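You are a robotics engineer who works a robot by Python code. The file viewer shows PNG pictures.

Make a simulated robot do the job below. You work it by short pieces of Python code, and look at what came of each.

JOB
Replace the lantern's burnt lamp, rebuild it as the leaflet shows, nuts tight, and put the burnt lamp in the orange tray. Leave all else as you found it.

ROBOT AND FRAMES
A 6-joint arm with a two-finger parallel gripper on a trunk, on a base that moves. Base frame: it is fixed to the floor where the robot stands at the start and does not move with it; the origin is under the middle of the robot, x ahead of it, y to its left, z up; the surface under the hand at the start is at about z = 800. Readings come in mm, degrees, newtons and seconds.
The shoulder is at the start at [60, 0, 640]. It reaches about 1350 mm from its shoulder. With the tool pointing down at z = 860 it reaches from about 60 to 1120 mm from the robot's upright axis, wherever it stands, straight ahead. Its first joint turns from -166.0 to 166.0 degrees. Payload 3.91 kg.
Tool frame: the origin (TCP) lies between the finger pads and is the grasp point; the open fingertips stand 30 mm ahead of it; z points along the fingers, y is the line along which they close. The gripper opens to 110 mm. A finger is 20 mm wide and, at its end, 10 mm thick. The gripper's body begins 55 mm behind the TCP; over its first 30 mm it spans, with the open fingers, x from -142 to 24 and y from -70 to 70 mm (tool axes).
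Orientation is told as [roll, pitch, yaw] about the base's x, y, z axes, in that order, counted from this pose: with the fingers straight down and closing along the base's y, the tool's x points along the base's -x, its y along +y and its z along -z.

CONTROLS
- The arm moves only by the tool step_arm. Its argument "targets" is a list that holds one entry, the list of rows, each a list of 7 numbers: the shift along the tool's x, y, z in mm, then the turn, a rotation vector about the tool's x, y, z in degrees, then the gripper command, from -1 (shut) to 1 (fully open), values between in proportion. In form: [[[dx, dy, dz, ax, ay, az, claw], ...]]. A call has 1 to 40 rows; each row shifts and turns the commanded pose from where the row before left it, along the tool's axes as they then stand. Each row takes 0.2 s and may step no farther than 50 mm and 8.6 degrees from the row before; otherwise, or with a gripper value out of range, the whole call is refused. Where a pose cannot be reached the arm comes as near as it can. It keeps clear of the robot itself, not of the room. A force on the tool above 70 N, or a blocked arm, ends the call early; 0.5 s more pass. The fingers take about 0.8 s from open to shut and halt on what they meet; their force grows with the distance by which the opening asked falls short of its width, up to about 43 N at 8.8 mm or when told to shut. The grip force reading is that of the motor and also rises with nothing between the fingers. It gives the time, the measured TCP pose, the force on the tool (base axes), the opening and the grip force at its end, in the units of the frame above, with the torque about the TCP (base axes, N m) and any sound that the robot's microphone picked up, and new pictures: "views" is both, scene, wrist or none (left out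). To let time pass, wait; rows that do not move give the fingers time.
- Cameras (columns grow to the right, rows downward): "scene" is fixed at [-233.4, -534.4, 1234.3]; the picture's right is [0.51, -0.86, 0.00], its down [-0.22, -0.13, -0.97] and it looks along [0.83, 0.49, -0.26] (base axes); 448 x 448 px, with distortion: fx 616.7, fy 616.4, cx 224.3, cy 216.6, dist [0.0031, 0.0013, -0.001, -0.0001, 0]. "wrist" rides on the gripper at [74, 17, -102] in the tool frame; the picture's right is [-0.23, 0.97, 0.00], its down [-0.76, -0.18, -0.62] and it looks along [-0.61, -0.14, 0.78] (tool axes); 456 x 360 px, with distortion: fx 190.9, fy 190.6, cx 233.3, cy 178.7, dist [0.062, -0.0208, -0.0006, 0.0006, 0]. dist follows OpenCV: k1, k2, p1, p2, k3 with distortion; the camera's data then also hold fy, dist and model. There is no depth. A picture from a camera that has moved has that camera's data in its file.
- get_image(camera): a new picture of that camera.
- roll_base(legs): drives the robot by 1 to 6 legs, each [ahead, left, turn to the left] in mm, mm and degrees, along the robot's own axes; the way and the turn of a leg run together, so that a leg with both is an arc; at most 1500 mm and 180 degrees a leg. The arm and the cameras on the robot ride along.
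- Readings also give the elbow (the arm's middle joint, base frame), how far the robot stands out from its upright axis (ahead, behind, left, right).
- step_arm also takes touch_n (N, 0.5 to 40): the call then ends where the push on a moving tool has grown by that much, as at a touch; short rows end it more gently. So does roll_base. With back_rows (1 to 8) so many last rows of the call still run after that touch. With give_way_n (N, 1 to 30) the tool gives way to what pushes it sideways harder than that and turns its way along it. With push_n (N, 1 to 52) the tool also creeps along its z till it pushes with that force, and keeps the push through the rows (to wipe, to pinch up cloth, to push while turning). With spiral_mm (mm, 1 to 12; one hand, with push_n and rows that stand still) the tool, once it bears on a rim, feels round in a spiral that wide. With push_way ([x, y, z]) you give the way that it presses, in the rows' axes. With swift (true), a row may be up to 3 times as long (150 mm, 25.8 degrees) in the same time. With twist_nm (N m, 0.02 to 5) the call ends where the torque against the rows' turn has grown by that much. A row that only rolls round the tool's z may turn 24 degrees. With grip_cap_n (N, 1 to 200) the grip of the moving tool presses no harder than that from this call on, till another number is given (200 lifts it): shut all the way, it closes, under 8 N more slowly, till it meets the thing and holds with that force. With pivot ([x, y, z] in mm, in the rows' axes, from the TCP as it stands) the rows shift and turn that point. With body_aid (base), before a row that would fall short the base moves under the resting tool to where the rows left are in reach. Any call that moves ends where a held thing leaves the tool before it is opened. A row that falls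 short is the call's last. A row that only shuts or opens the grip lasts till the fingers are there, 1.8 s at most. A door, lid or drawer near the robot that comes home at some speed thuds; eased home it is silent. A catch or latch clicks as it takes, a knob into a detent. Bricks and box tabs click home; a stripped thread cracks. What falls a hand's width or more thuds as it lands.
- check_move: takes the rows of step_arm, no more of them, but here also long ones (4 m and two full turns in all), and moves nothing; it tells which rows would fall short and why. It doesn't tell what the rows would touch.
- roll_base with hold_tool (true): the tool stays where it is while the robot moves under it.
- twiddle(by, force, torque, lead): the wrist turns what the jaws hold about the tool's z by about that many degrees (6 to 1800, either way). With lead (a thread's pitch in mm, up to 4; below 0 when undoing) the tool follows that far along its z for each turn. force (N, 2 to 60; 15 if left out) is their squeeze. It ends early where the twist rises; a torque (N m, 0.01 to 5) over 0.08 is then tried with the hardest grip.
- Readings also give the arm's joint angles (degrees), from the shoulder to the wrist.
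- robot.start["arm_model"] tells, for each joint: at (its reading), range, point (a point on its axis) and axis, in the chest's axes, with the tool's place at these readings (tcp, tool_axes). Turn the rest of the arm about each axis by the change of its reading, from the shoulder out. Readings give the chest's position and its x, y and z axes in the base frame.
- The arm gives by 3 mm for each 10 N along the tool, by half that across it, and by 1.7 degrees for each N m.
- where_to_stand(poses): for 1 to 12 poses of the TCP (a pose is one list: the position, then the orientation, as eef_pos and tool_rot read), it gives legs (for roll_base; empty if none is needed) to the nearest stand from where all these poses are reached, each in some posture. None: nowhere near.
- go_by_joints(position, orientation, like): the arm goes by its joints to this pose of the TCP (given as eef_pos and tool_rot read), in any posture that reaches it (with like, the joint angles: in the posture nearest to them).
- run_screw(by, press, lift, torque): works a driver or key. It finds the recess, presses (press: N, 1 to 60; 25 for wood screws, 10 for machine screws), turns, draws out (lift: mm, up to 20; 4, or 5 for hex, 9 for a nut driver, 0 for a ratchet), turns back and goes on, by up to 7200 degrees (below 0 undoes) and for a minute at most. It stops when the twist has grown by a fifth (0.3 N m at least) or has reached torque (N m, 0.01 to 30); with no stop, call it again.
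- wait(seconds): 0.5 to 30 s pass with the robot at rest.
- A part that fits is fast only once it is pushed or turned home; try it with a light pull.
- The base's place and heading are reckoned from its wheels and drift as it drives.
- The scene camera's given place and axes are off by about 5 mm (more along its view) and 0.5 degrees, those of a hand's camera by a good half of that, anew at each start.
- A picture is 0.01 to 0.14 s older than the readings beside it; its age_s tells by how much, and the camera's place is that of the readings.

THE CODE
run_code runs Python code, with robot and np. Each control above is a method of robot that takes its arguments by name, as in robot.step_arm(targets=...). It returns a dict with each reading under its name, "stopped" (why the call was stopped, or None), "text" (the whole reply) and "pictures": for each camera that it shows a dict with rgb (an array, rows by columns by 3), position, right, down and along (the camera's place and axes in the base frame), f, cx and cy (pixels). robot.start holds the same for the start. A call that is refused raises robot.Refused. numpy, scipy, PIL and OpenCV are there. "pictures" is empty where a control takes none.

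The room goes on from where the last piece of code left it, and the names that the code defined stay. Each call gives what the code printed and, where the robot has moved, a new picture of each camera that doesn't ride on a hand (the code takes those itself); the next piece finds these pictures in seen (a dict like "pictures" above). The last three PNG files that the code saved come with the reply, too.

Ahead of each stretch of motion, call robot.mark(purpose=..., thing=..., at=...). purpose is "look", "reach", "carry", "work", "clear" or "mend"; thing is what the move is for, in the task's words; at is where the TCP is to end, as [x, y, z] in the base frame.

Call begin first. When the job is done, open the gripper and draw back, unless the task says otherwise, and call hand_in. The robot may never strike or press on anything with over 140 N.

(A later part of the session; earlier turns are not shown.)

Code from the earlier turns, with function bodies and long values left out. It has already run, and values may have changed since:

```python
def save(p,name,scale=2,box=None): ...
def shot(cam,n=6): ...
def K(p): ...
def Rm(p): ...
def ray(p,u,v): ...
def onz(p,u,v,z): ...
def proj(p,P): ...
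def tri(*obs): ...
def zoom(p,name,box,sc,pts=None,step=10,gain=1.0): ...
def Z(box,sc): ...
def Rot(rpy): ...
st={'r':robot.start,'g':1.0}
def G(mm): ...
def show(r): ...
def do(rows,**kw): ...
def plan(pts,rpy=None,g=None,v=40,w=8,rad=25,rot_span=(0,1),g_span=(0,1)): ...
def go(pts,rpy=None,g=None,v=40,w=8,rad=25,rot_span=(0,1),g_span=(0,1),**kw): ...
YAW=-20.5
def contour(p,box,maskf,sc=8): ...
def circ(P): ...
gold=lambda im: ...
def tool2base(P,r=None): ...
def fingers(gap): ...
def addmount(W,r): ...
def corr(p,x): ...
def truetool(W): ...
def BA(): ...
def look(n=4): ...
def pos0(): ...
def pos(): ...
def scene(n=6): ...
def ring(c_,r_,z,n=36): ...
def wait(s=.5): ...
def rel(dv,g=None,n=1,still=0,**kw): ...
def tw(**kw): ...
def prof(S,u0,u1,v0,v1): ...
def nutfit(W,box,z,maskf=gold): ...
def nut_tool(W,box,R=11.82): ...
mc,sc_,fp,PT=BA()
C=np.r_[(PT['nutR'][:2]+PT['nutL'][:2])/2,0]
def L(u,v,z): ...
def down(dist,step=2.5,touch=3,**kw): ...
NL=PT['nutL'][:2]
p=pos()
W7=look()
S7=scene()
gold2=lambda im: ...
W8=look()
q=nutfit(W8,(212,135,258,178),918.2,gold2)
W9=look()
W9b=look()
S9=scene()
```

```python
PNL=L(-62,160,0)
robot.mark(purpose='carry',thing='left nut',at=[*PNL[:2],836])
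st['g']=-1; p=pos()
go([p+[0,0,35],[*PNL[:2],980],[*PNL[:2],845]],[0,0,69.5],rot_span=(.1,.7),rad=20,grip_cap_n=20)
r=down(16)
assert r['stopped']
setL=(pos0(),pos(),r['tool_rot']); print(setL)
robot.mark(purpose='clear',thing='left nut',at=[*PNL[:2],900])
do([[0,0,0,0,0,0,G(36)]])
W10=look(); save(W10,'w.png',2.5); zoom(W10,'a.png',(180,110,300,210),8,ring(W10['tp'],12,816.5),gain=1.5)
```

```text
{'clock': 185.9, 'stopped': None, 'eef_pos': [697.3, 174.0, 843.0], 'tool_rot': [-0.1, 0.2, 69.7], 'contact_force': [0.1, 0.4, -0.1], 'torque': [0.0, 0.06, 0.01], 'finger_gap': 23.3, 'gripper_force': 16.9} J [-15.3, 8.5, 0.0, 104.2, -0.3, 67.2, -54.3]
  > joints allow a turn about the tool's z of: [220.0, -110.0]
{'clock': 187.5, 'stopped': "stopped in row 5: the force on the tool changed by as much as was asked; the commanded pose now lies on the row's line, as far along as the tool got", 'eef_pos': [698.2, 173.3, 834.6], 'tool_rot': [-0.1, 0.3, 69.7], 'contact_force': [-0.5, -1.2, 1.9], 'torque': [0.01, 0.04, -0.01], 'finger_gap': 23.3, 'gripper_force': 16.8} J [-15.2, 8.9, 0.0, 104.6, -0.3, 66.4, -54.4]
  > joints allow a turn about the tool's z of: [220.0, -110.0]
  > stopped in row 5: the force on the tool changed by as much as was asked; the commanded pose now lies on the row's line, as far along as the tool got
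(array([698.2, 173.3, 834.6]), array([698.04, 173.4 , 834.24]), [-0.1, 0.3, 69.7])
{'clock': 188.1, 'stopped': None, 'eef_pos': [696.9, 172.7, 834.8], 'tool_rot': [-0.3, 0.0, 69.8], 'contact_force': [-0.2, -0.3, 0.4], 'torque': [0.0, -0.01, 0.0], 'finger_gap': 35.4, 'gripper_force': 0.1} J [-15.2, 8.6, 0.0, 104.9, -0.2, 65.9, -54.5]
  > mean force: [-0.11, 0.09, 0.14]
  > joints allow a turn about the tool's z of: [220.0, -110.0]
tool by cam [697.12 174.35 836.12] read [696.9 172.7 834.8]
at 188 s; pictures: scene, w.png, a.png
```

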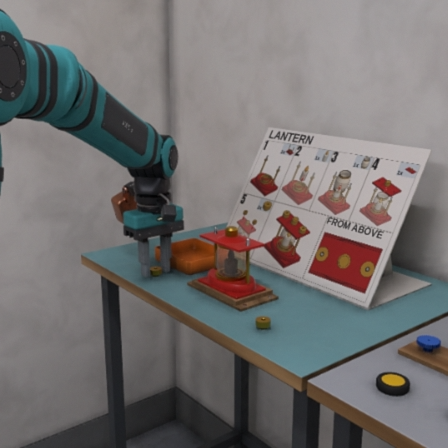

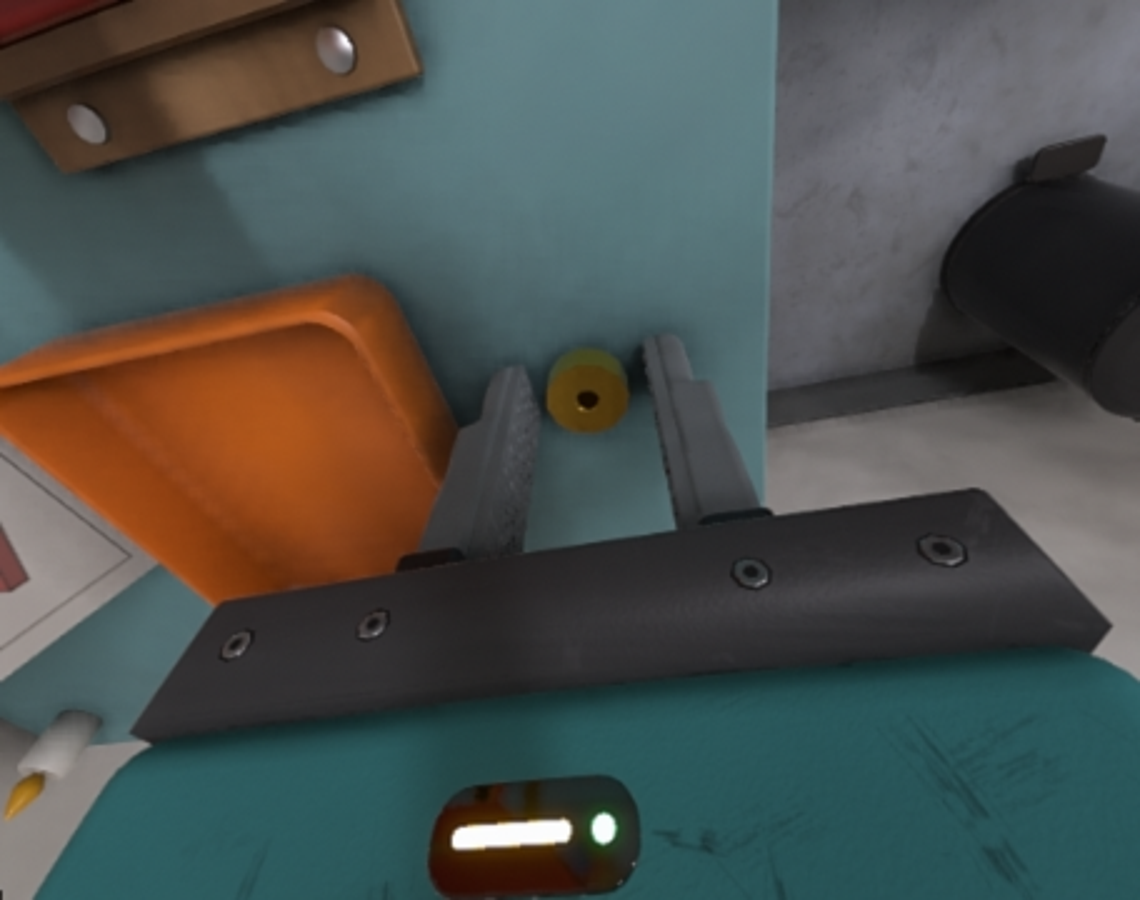

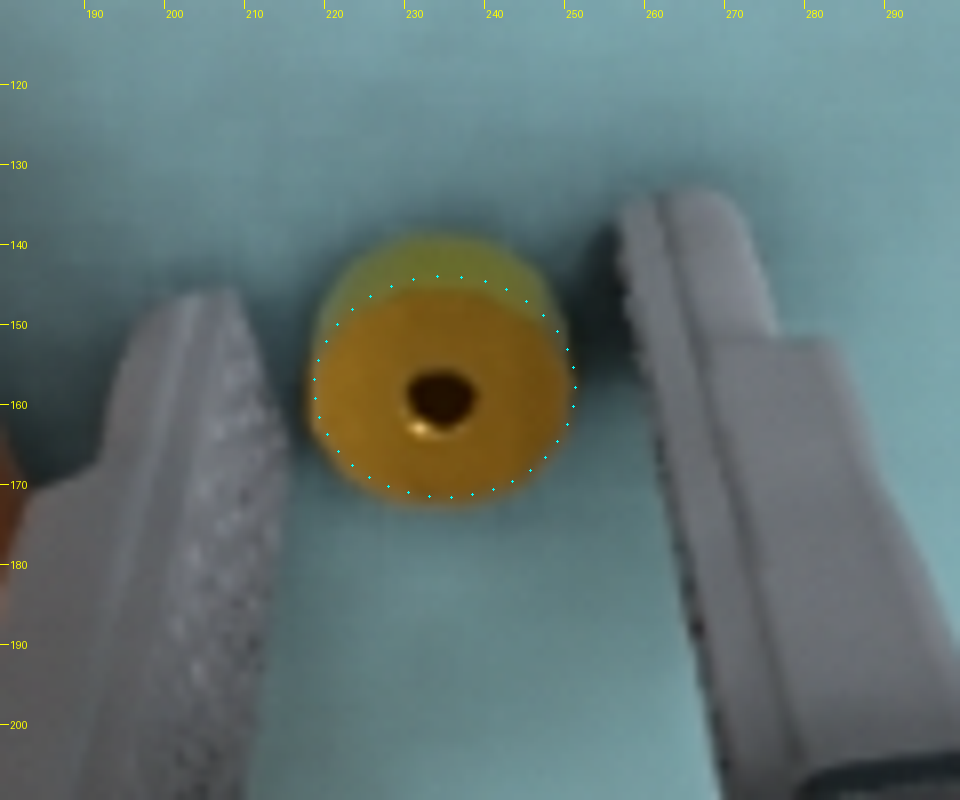

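```python
print('lamp',onz(W10,82/2.5,722/2.5,802),onz(W10,100/2.5,724/2.5,802),onz(W10,60/2.5,713/2.5,802))
print('bin',[onz(W10,u/2.5,v/2.5,0) for u,v in [(945,275),(1020,185),(1100,140),(970,320)]],'wall',onz(W10,770/2.5,392/2.5,0),onz(W10,990/2.5,350/2.5,0))
Y2=69.2
robot.mark(purpose='reach',thing='roof',at=[*C[:2],941])
p=pos()
go([[p[0],p[1],985],[*C[:2],990],[*C[:2],960]],[0,0,Y2],rad=40)
W11=look(); save(W11,'w.png',2.5); zoom(W11,'a.png',(170,70,310,220),7,ring(W11['tp'],9.5,924),gain=1.5)
```

```text
lamp [1106.22  214.33  802.  ] [1099.77  222.02  802.  ] [1103.73  200.6   802.  ]
bin [array([273.3 , 754.98,  -0.  ]), array([148.95, 658.61,   0.  ]), array([ 39.79, 654.7 ,   0.  ]), array([247.26, 879.97,  -0.  ])] wall [631.37 829.06   0.  ] [222.87 975.46   0.  ]
{'clock': 190.7, 'stopped': None, 'eef_pos': [698.4, -3.0, 959.4], 'tool_rot': [0.1, 0.0, 69.0], 'contact_force': [-0.5, 0.7, 0.1], 'torque': [-0.01, -0.02, 0.02], 'finger_gap': 35.4, 'gripper_force': 0.1} J [0.3, 4.2, 0.0, 97.0, 0.0, 78.7, -69.2]
  > joints allow a turn about the tool's z of: [240.0, -100.0]
tool by cam [699.73  -1.39 960.1 ] read [698.4  -3.  959.4]
at 191 s; pictures: scene, w.png, a.png
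```

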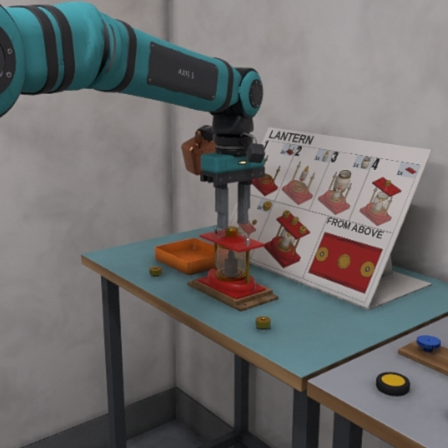

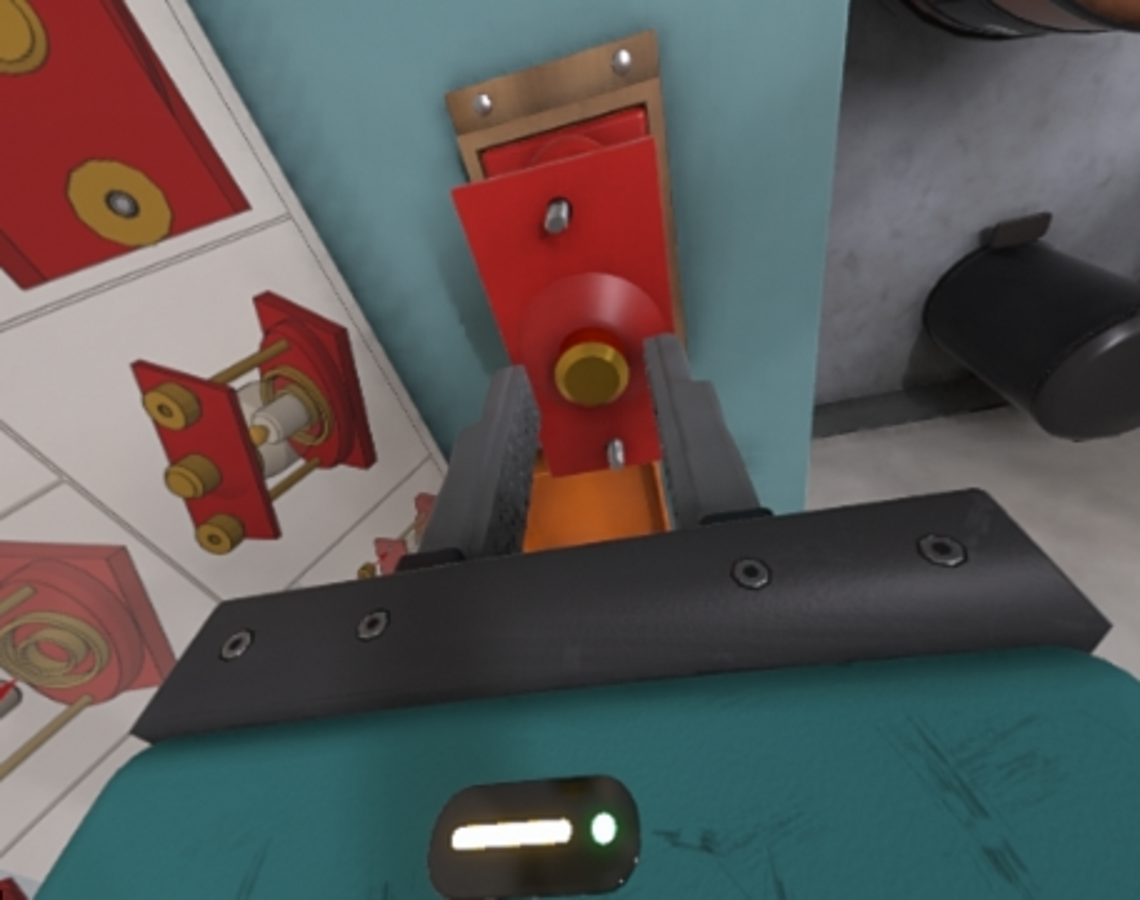

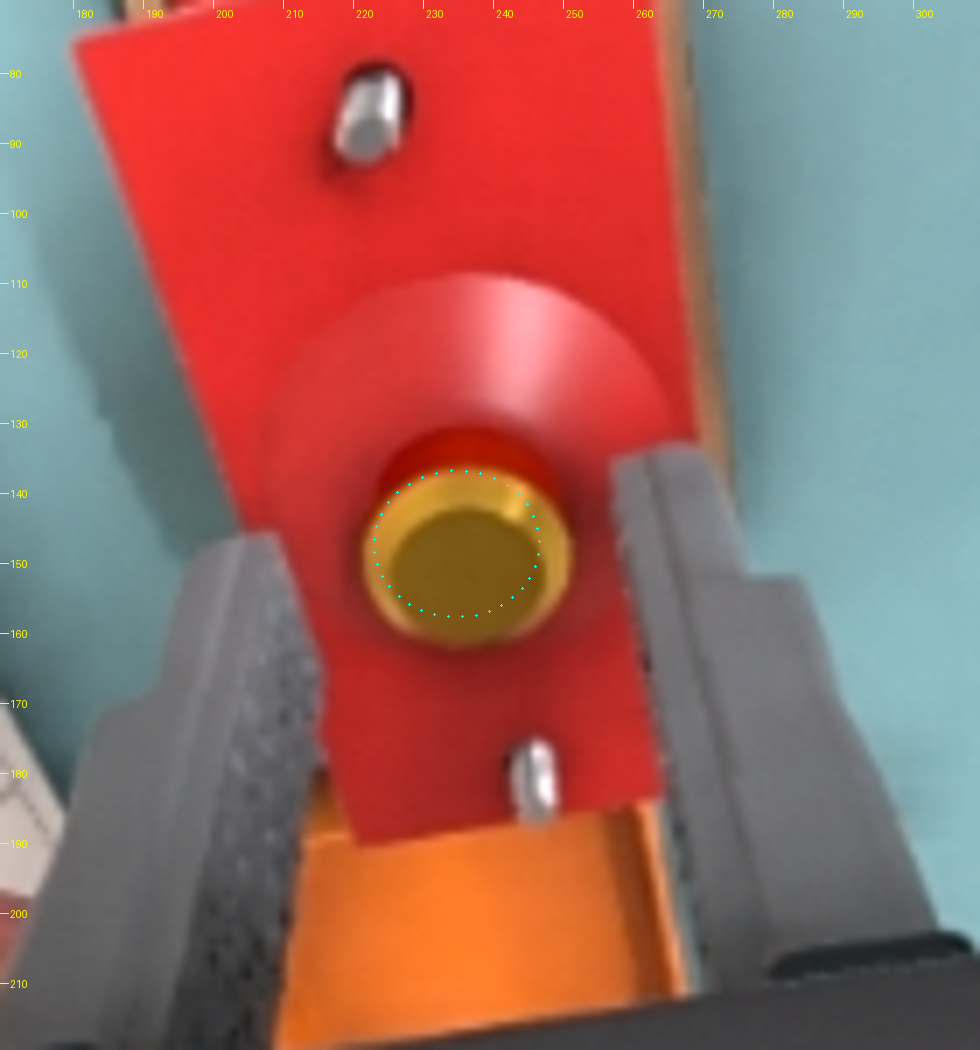

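```python
g_=Z((170,70),7)
k1=onz(W11,*g_(467,573),924.2); k2=circ([onz(W11,*g_(*q),902.3) for q in [(262,470),(300,350),(380,288),(470,272),(570,300),(650,375),(672,425)]])
print(k1,k2,'rods',onz(W11,*g_(364,138),916.5),onz(W11,*g_(537,810),916.5))
kk=(k1[:2]+k2[0])/2
go([[*kk,951],[*kk,941]],[0,0,Y2],v=8,rad=4)
W12=look(); zoom(W12,'a.png',(170,70,310,220),7,ring(W12['tp'],9,924.2),gain=1.5)
```

```text
[700.61   2.04 924.2 ] (array([700.12,   1.57]), np.float64(26.39), np.float64(0.22)) rods [684.23 -40.89 916.5 ] [716.17  43.38 916.5 ]
{'clock': 192.0, 'stopped': None, 'eef_pos': [700.4, 0.5, 939.5], 'tool_rot': [0.4, 0.1, 69.3], 'contact_force': [-0.7, 0.1, 0.2], 'torque': [0.01, -0.02, 0.0], 'finger_gap': 35.4, 'gripper_force': 0.0} J [0.0, 4.6, 0.0, 98.5, 0.0, 76.9, -69.3]
  > joints allow a turn about the tool's z of: [240.0, -100.0]
tool by cam [700.87   1.12 941.64] read [700.4   0.5 939.5]
at 192 s; pictures: scene, a.png
```

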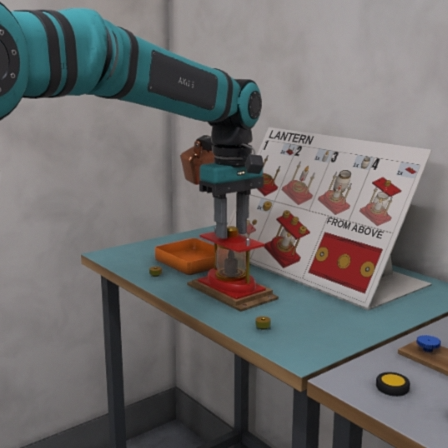

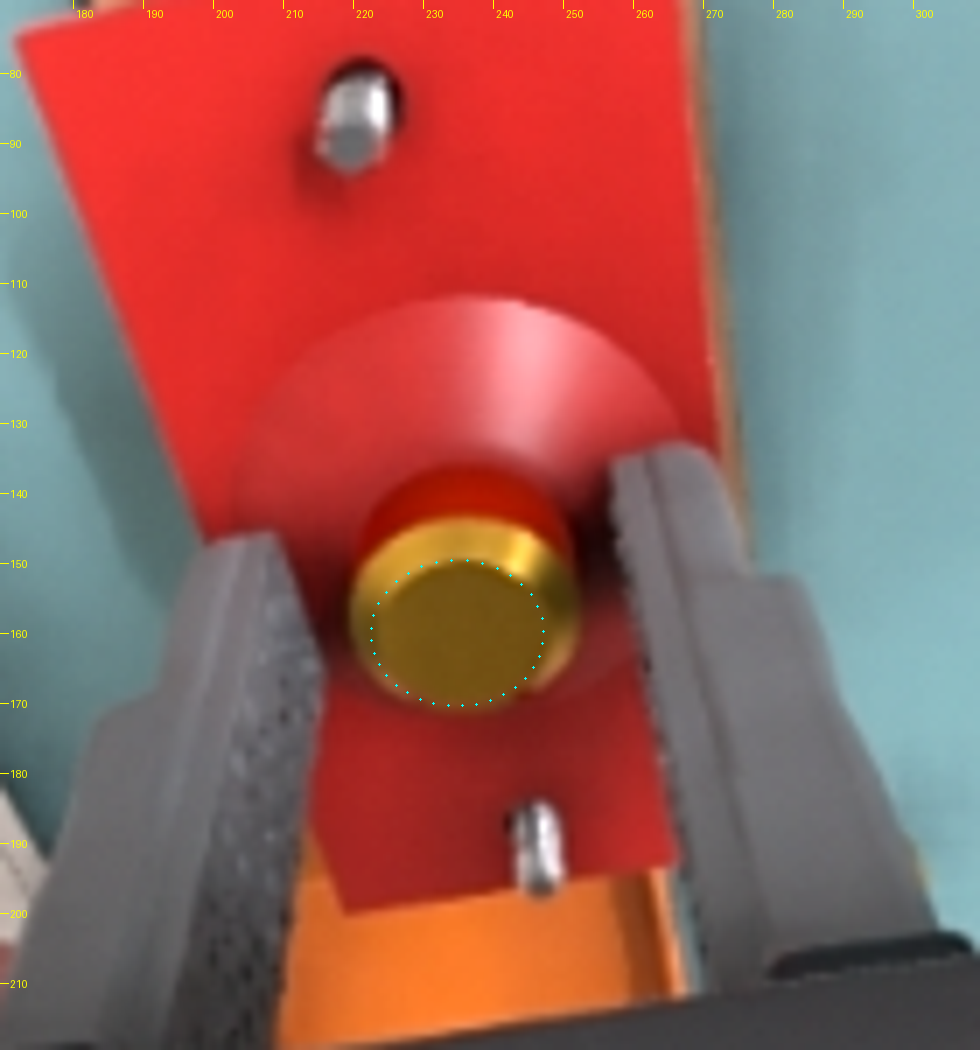

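```python
do([[0,0,0,0,0,0,-1]],grip_cap_n=30)
Wroof=look(); roof_pose=(pos0(),pos(),st['r']['tool_rot']); Sroof=scene()
PRF=L(65,-205,0)
robot.mark(purpose='carry',thing='roof',at=[*PRF[:2],845])
r=rel([0,0,26],n=5,touch_n=8)
Wroof2=look(); S_=scene(); zoom(S_,'c.png',(185,195,295,315),8,gain=1.5); zoom(Wroof,'a.png',(150,0,320,220),5,gain=1.5); zoom(Wroof2,'b.png',(150,0,320,220),5,gain=1.5)
```

```text
{'clock': 192.9, 'stopped': None, 'eef_pos': [701.9, -0.1, 940.6], 'tool_rot': [0.3, -0.1, 69.4], 'contact_force': [0.1, 0.3, 1.1], 'torque': [0.11, -0.04, 0.01], 'finger_gap': 22.7, 'gripper_force': 26.6} J [0.0, 4.6, 0.0, 98.4, 0.2, 77.0, -69.4]
  > mean force: [-0.3, 0.26, 1.29]
  > joints allow a turn about the tool's z of: [240.0, -100.0]
tool by cam [701.46   1.59 940.78] read [701.9  -0.1 940.6]
{'clock': 194.5, 'stopped': None, 'eef_pos': [699.1, 1.1, 966.2], 'tool_rot': [0.4, 0.1, 69.3], 'contact_force': [0.4, -0.1, -0.7], 'torque': [0.02, 0.01, 0.0], 'finger_gap': 22.7, 'gripper_force': 26.6} J [-0.1, 4.3, 0.0, 96.1, 0.1, 79.7, -69.2]
  > joints allow a turn about the tool's z of: [240.0, -100.0]
tool by cam [701.04   3.19 967.4 ] read [699.1   1.1 966.2]
at 194 s; pictures: scene, c.png, a.png, b.png
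```

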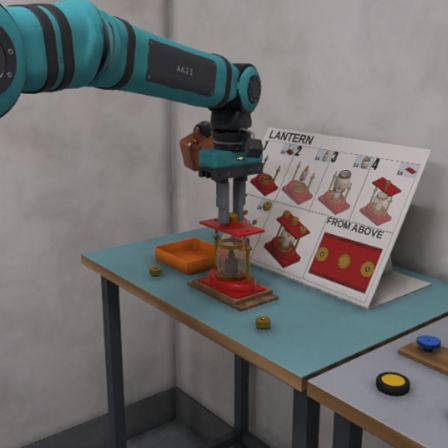

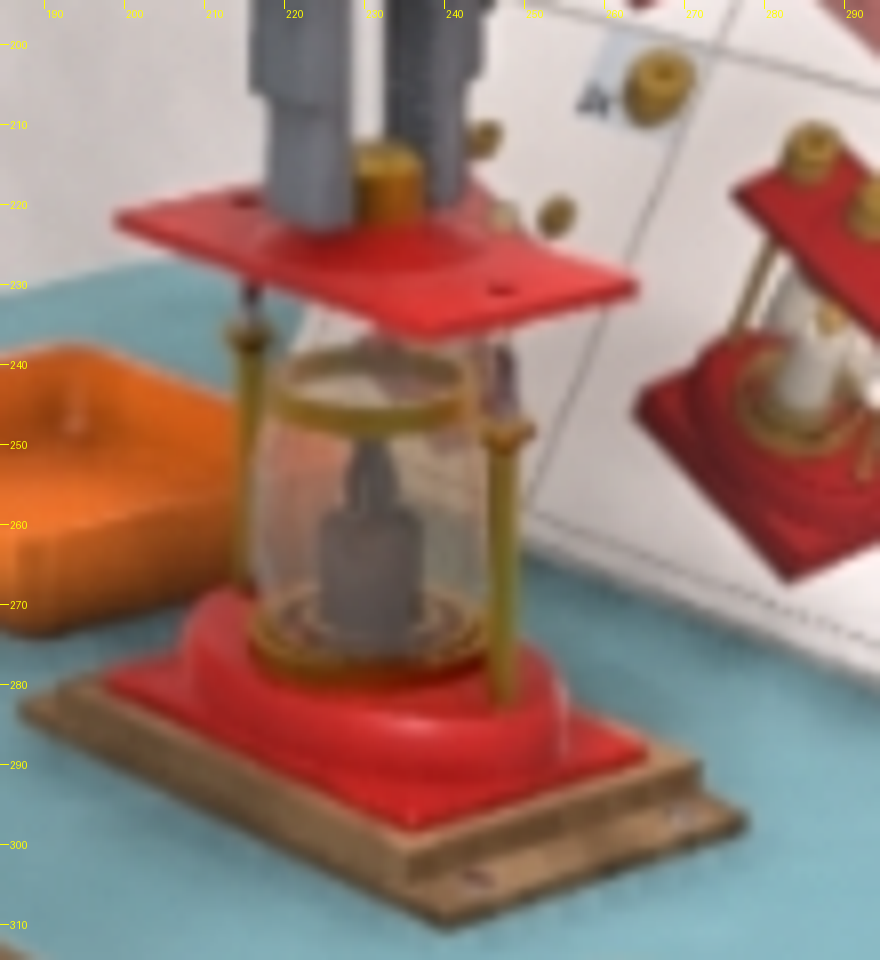

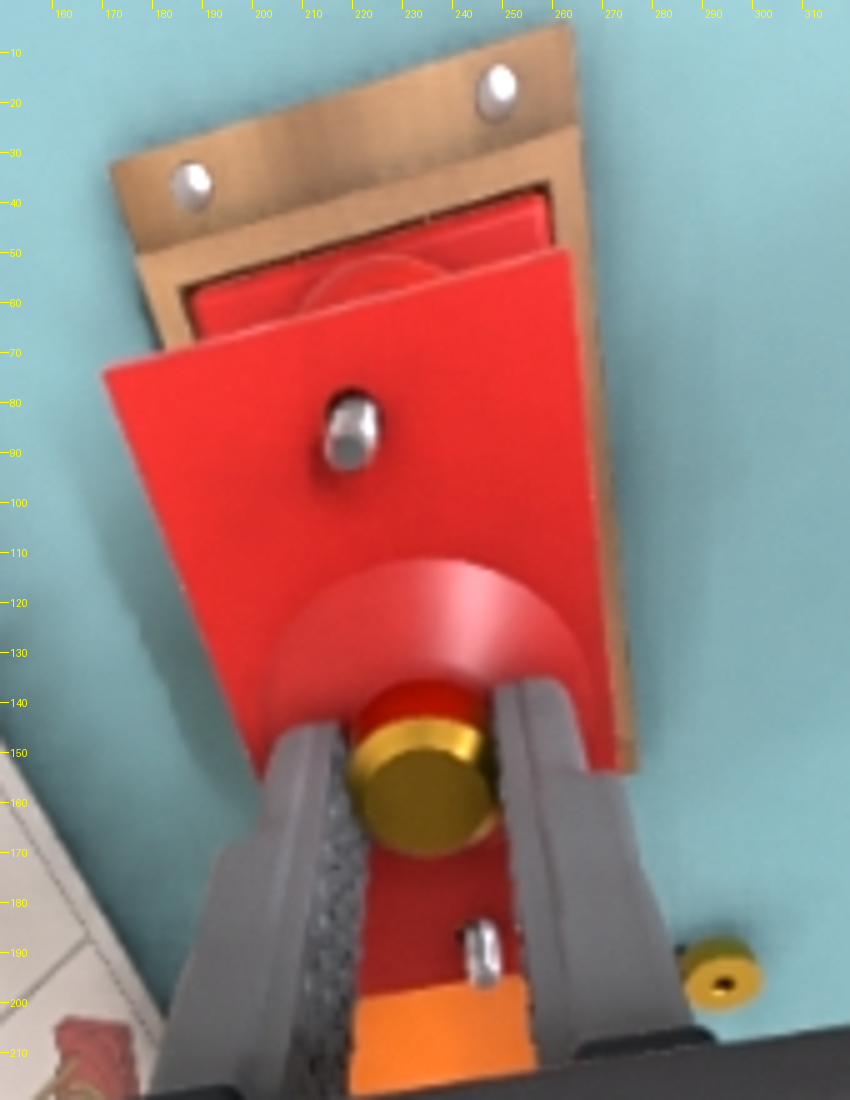

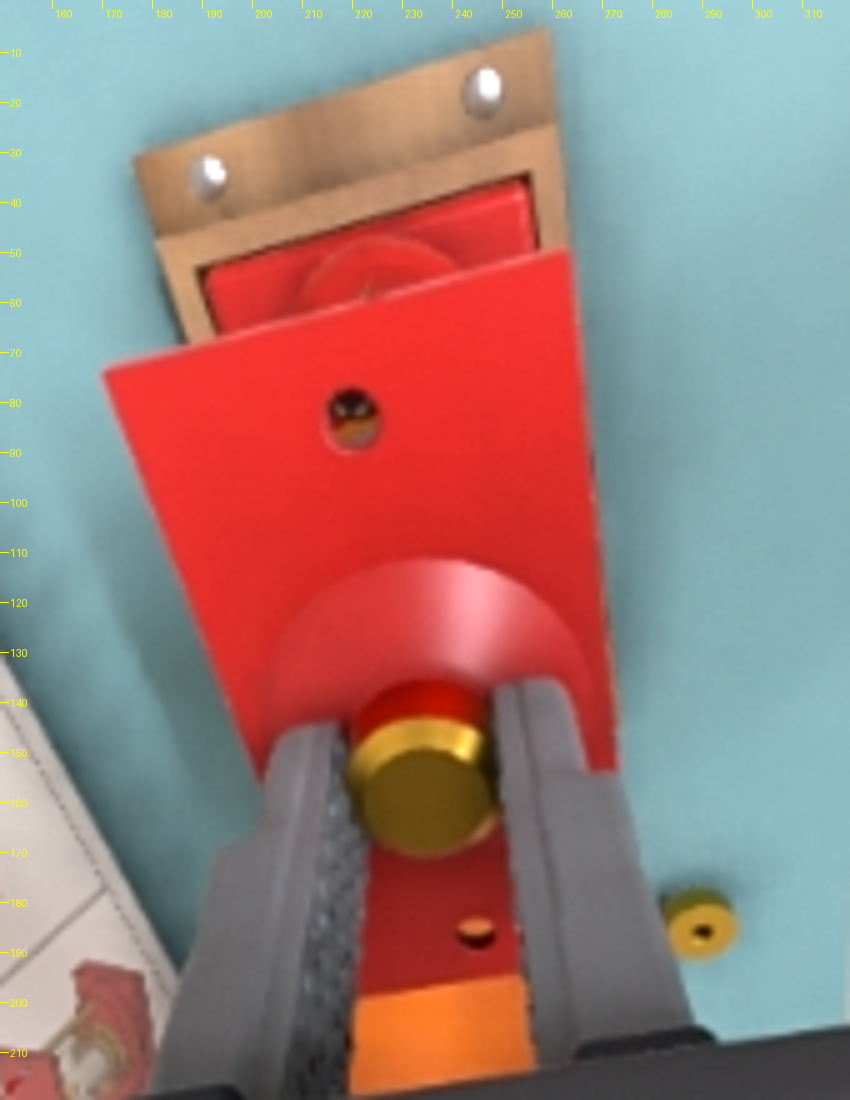

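```python
p=pos()
go([p+[0,0,18],[*PRF[:2],984],[*PRF[:2],853]],[0,0,Y2],rad=25)
r=down(16)
assert r['stopped']
setRoof=(pos0(),pos(),r['tool_rot']); print(setRoof)
robot.mark(purpose='clear',thing='roof',at=[*PRF[:2],900])
do([[0,0,0,0,0,0,G(36)]])
Wroof3=look(); save(Wroof3,'w.png',2.5)
# glass dimensions from the scene picture
h=Z((185,195),8)
def onaxis(S,u,v,c_):
    o,d_=ray(S,u,v); n=np.r_[c_[:2]-o[:2],0]; n/=np.linalg.norm(n); P=o+d_*((np.r_[c_[:2],0]-o)@n)/(d_@n); return round((P[:2]-c_[:2])@[n[1],-n[0]],1),round(P[2],1)
for n,q in [('rimL',(269,382)),('rimR',(476,382)),('rimLb',(268,403)),('bellyL',(252,540)),('seatL',(247,628)),('seatLb',(247,648)),('lampL',(321,520)),('lampR',(424,520)),('lamp tip',(372,432)),('lamp bot',(322,640))]: print(n,onaxis(S_,*h(*q),C))
```

```text
{'clock': 197.9, 'stopped': None, 'eef_pos': [687.9, -213.0, 852.1], 'tool_rot': [-0.2, -0.2, 69.3], 'contact_force': [0.1, 0.4, -0.1], 'torque': [0.01, -0.03, 0.01], 'finger_gap': 22.7, 'gripper_force': 27.0} J [18.9, 8.5, 0.0, 103.1, 0.3, 68.0, -88.3]
  > joints allow a turn about the tool's z of: [260.0, -80.0]
{'clock': 199.8, 'stopped': "stopped in row 7: the force on the tool changed by as much as was asked; the commanded pose now lies on the row's line, as far along as the tool got", 'eef_pos': [686.7, -214.4, 842.5], 'tool_rot': [-0.2, -0.2, 69.3], 'contact_force': [-0.8, -0.1, -0.3], 'torque': [-0.03, 0.0, 0.0], 'finger_gap': 22.7, 'gripper_force': 26.5} J [19.0, 8.7, 0.0, 104.0, 0.3, 66.9, -88.4]
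  > joints allow a turn about the tool's z of: [260.0, -80.0]
  > stopped in row 7: the force on the tool changed by as much as was asked; the commanded pose now lies on the row's line, as far along as the tool got
(array([ 686.7, -214.4,  842.5]), array([ 687.2 , -213.8 ,  842.74]), [-0.2, -0.2, 69.3])
{'clock': 200.3, 'stopped': None, 'eef_pos': [686.2, -214.7, 842.1], 'tool_rot': [-0.2, -0.2, 69.3], 'contact_force': [0.6, -0.3, 0.0], 'torque': [-0.02, 0.0, -0.02], 'finger_gap': 36.6, 'gripper_force': 0.1} J [19.0, 8.7, 0.0, 104.0, 0.3, 67.0, -88.5]
  > mean force: [0.15, 0.21, -0.17]
  > joints allow a turn about the tool's z of: [260.0, -80.0]
tool by cam [ 686.7  -214.21  842.37] read [ 686.2 -214.7  842.1]
rimL (np.float64(-23.5), np.float64(896.1))
rimR (np.float64(23.7), np.float64(896.2))
rimLb (np.float64(-23.7), np.float64(891.1))
bellyL (np.float64(-27.5), np.float64(858.0))
seatL (np.float64(-28.8), np.float64(836.5))
seatLb (np.float64(-28.8), np.float64(831.6))
lampL (np.float64(-11.7), np.float64(862.9))
lampR (np.float64(12.0), np.float64(862.9))
lamp tip (np.float64(0.0), np.float64(884.1))
lamp bot (np.float64(-11.5), np.float64(833.6))
at 200 s; pictures: scene, w.png
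```

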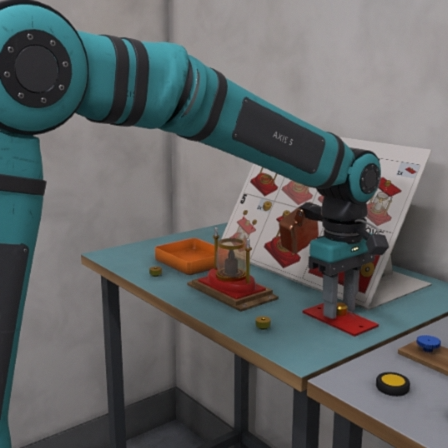

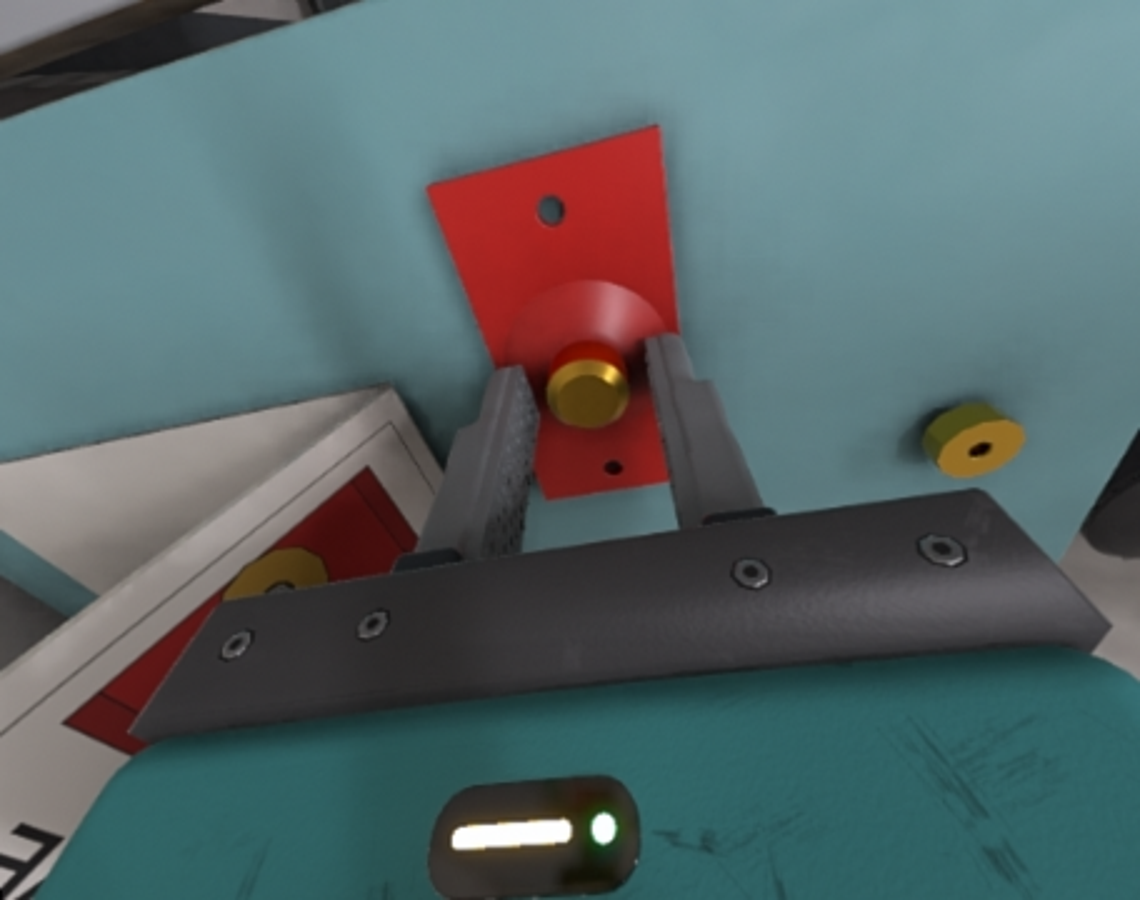

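```python
C=np.array([700.1,1.4,0])
robot.mark(purpose='reach',thing='glass',at=[*C[:2],880])
p=pos()
go([[p[0],p[1],975],[*C[:2],975],[*C[:2],936]],[0,0,Y2],g=G(74),g_span=(.15,.7),rad=35)
W13=look(); save(W13,'w.png',2); zoom(W13,'a.png',(170,70,310,220),7,ring(W13['tp'],23.7,896),gain=1.5)
```

```text
{'clock': 203.7, 'stopped': None, 'eef_pos': [702.6, 1.1, 936.4], 'tool_rot': [0.0, 0.4, 68.8], 'contact_force': [0.5, 0.1, 0.1], 'torque': [0.01, 0.01, 0.02], 'finger_gap': 74.7, 'gripper_force': 0.1} J [-0.2, 4.9, 0.0, 98.7, -0.3, 76.2, -68.7]
  > joints allow a turn about the tool's z of: [240.0, -100.0]
tool by cam [704.03   1.06 935.95] read [702.6   1.1 936.4]
at 204 s; pictures: scene, w.png, a.png
```

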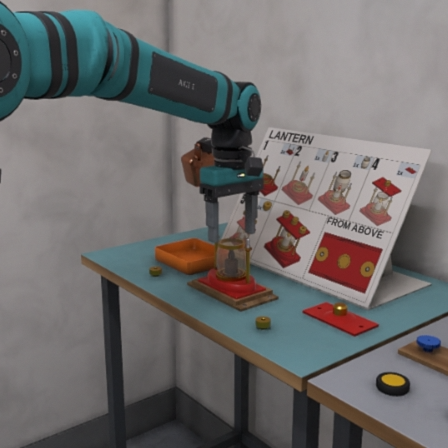

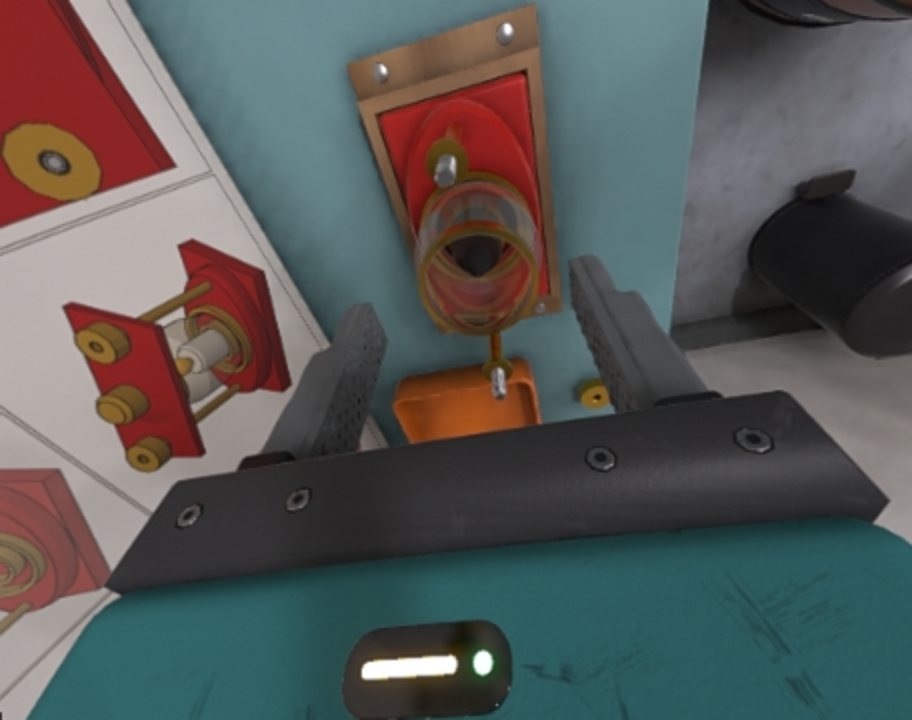

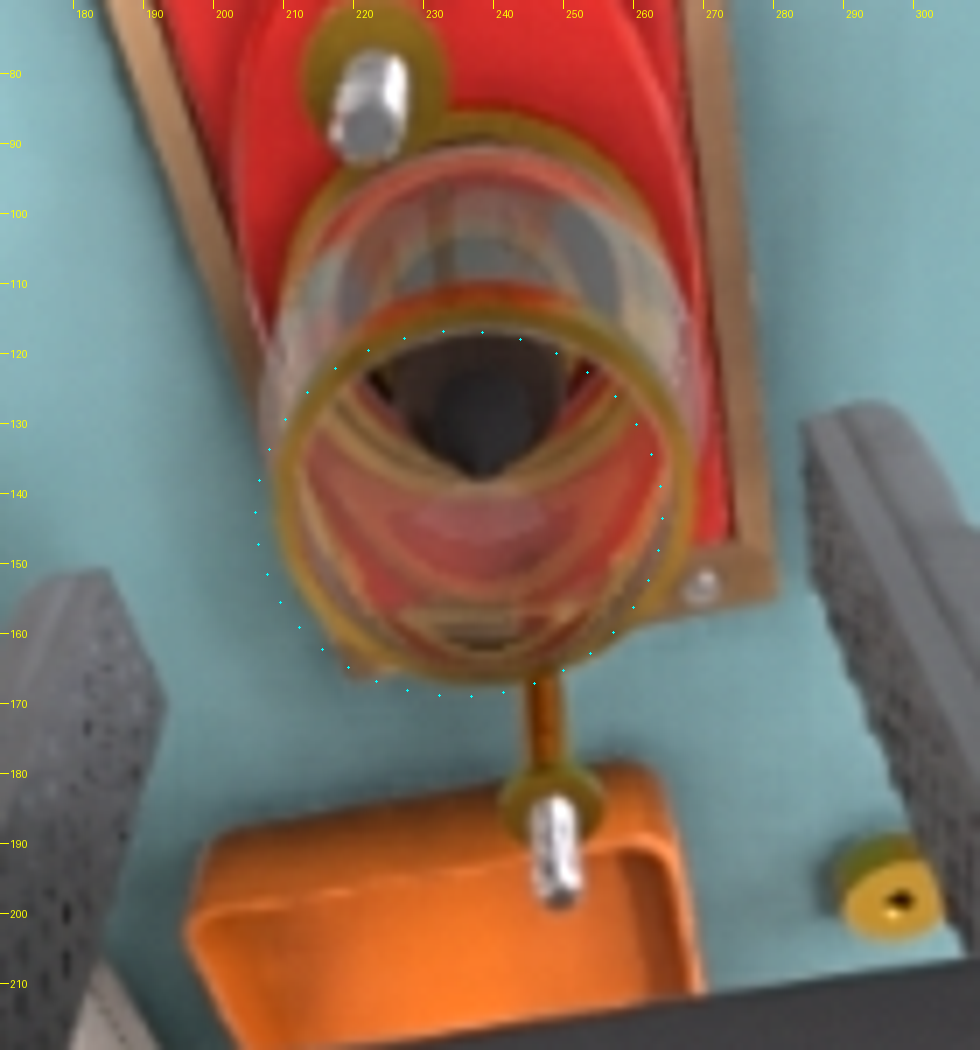

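```python
q=circ([onz(W13,*g_(*q),896) for q in [(275,500),(305,405),(380,335),(480,308),(580,330),(660,395),(696,490),(672,590),(600,660),(490,686),(380,665),(305,595)]]); print(q)
print('rods',onz(W13,*g_(368,133),916.5),onz(W13,*g_(560,895),916.5))
go([[*q[0],912],[*q[0],880]],[0,0,Y2],v=20,rad=10)
W14=look(); zoom(W14,'a.png',(160,70,320,240),6,ring(W14['tp'],23.7,896),gain=1.5)
```

```text
(array([700.47,   1.36]), np.float64(24.28), np.float64(0.25))
rods [683.58 -42.7  916.5 ] [715.55  40.57 916.5 ]
{'clock': 205.0, 'stopped': None, 'eef_pos': [697.9, 1.0, 880.8], 'tool_rot': [-0.1, -0.3, 69.4], 'contact_force': [-0.6, 1.4, -0.4], 'torque': [0.02, 0.02, 0.05], 'finger_gap': 74.7, 'gripper_force': 0.0} J [0.1, 5.4, 0.0, 103.9, 0.4, 70.3, -69.6]
  > joints allow a turn about the tool's z of: [240.0, -100.0]
tool by cam [698.9    0.42 880.36] read [697.9   1.  880.8]
at 205 s; pictures: scene, a.png
```

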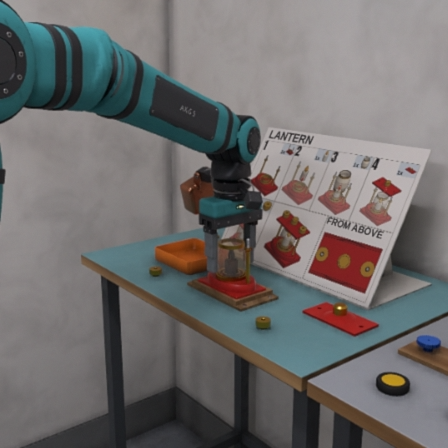

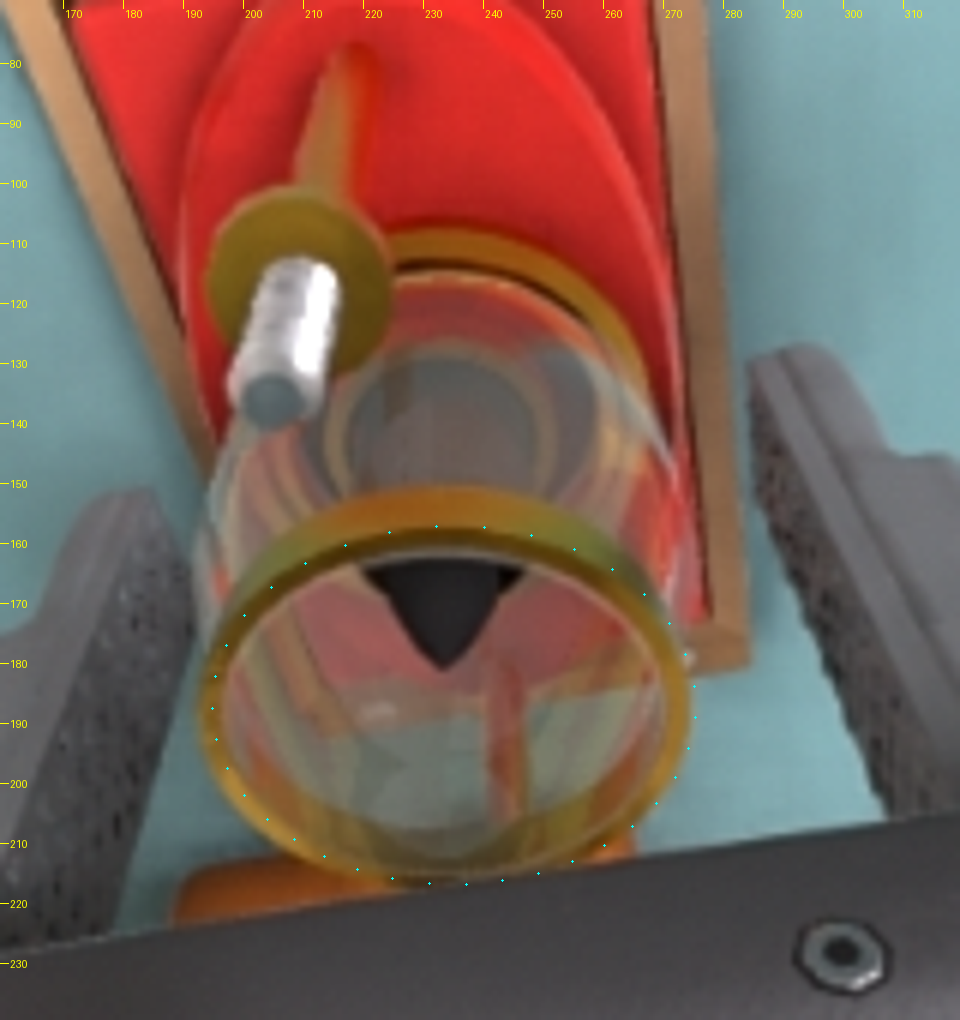

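```python
do([[0,0,0,0,0,0,-1]],grip_cap_n=15)
Wglass=look(); glass_pose=(pos0(),pos(),st['r']['tool_rot'])
PGL=L(-35,-225,0)
robot.mark(purpose='carry',thing='glass',at=[*PGL[:2],850])
r=rel([0,0,14],n=3,touch_n=8)
Wglass2=look(); S_=scene(); zoom(S_,'c.png',(185,195,295,315),8,gain=1.5); zoom(Wglass,'a.png',(160,70,320,240),5,gain=1.5); zoom(Wglass2,'b.png',(160,70,320,240),5,gain=1.5)
```

```text
{'clock': 206.7, 'stopped': None, 'eef_pos': [698.2, 0.9, 881.2], 'tool_rot': [-0.1, -0.2, 69.5], 'contact_force': [1.4, -0.6, 0.6], 'torque': [0.02, -0.01, 0.03], 'finger_gap': 56.0, 'gripper_force': 12.8} J [0.0, 5.4, 0.0, 103.9, 0.1, 70.3, -69.5]
  > mean force: [0.32, -0.35, 0.35]
  > joints allow a turn about the tool's z of: [240.0, -100.0]
tool by cam [698.43   0.83 880.81] read [698.2   0.9 881.2]
{'clock': 207.9, 'stopped': None, 'eef_pos': [698.8, 1.5, 894.2], 'tool_rot': [0.2, -0.2, 69.4], 'contact_force': [0.7, 0.2, 0.6], 'torque': [0.02, -0.03, 0.03], 'finger_gap': 56.0, 'gripper_force': 12.8} J [0.0, 5.3, 0.0, 102.7, 0.3, 71.8, -69.5]
  > joints allow a turn about the tool's z of: [240.0, -100.0]
tool by cam [699.36   0.21 894.37] read [698.8   1.5 894.2]
at 208 s; pictures: scene, c.png, a.png, b.png
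```

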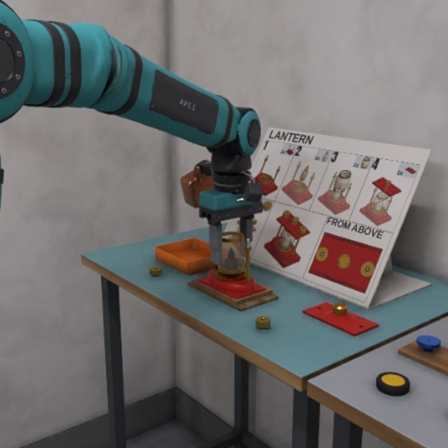

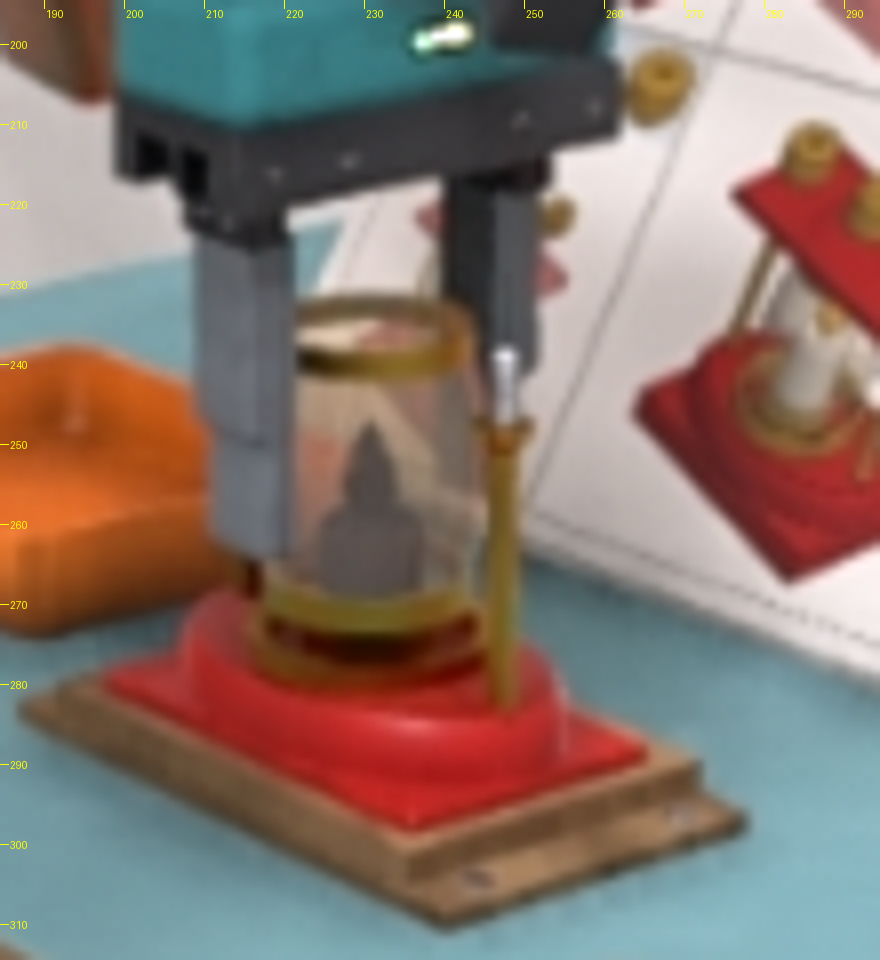

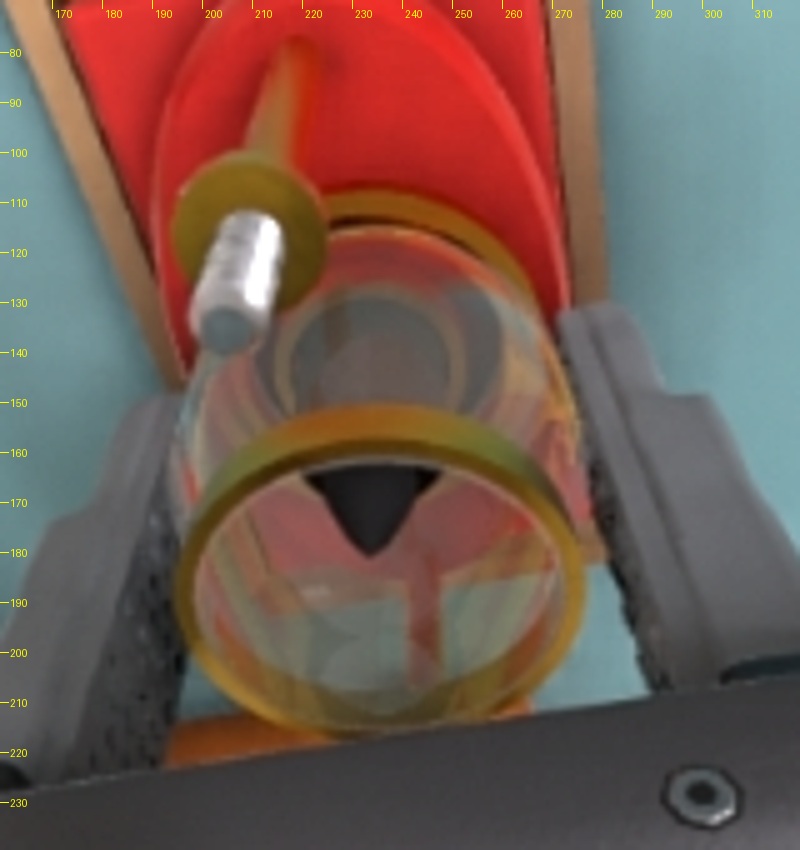

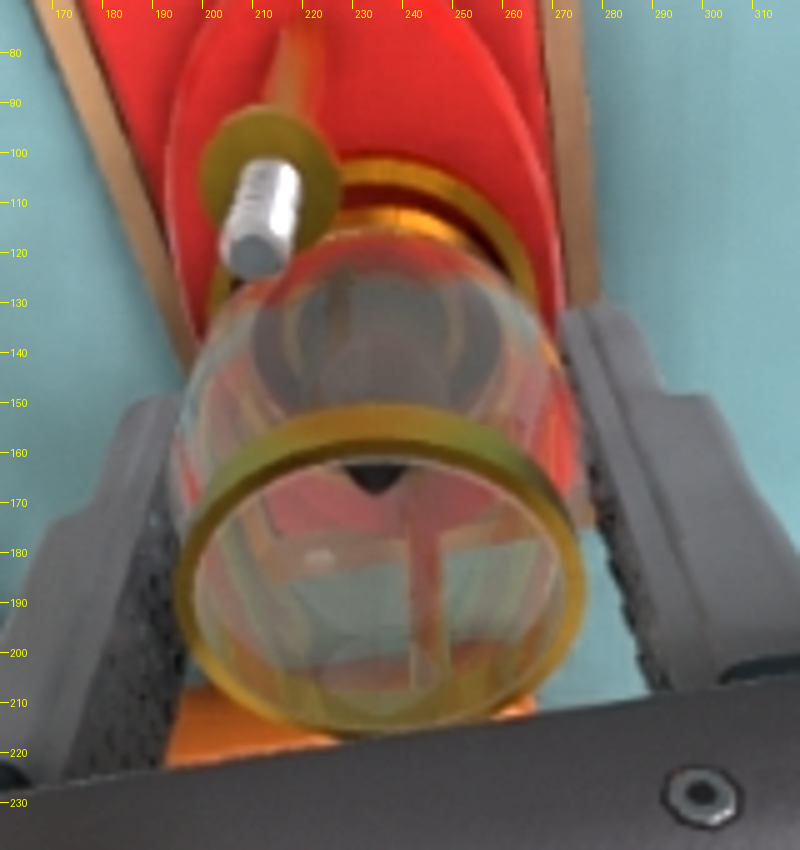

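```python
p=pos()
go([[p[0],p[1],998],[*PGL[:2],998],[*PGL[:2],862]],[0,0,Y2],rad=22,v=35)
r=down(18)
assert r['stopped']
setGl=(pos0(),pos(),r['tool_rot']); print(setGl)
Wg3=look(); zoom(Wg3,'a.png',(160,70,320,240),5,gain=1.5); S_=scene(); zoom(S_,'c.png',(190,220,350,370),6,gain=1.4)
```

```text
{'clock': 211.9, 'stopped': None, 'eef_pos': [586.5, -197.1, 859.7], 'tool_rot': [-0.2, -0.1, 69.6], 'contact_force': [-0.3, 0.1, -0.5], 'torque': [-0.01, 0.02, -0.03], 'finger_gap': 56.0, 'gripper_force': 12.9} J [20.6, -1.0, 0.0, 113.5, 0.2, 67.2, -90.2]
  > joints allow a turn about the tool's z of: [260.0, -80.0]
{'clock': 213.8, 'stopped': "stopped in row 7: the force on the tool changed by as much as was asked; the commanded pose now lies on the row's line, as far along as the tool got", 'eef_pos': [587.4, -196.4, 850.0], 'tool_rot': [-0.2, -0.1, 69.6], 'contact_force': [0.5, -0.1, 1.3], 'torque': [0.02, 0.01, 0.0], 'finger_gap': 55.8, 'gripper_force': 12.6} J [20.5, -0.7, 0.0, 114.3, 0.3, 66.0, -90.0]
  > joints allow a turn about the tool's z of: [260.0, -80.0]
  > stopped in row 7: the force on the tool changed by as much as was asked; the commanded pose now lies on the row's line, as far along as the tool got
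(array([ 587.4, -196.4,  850. ]), array([ 587.93, -196.13,  850.74]), [-0.2, -0.1, 69.6])
tool by cam [ 587.93 -196.13  850.74] read [ 587.4 -196.4  850. ]
at 214 s; pictures: scene, a.png, c.png
```

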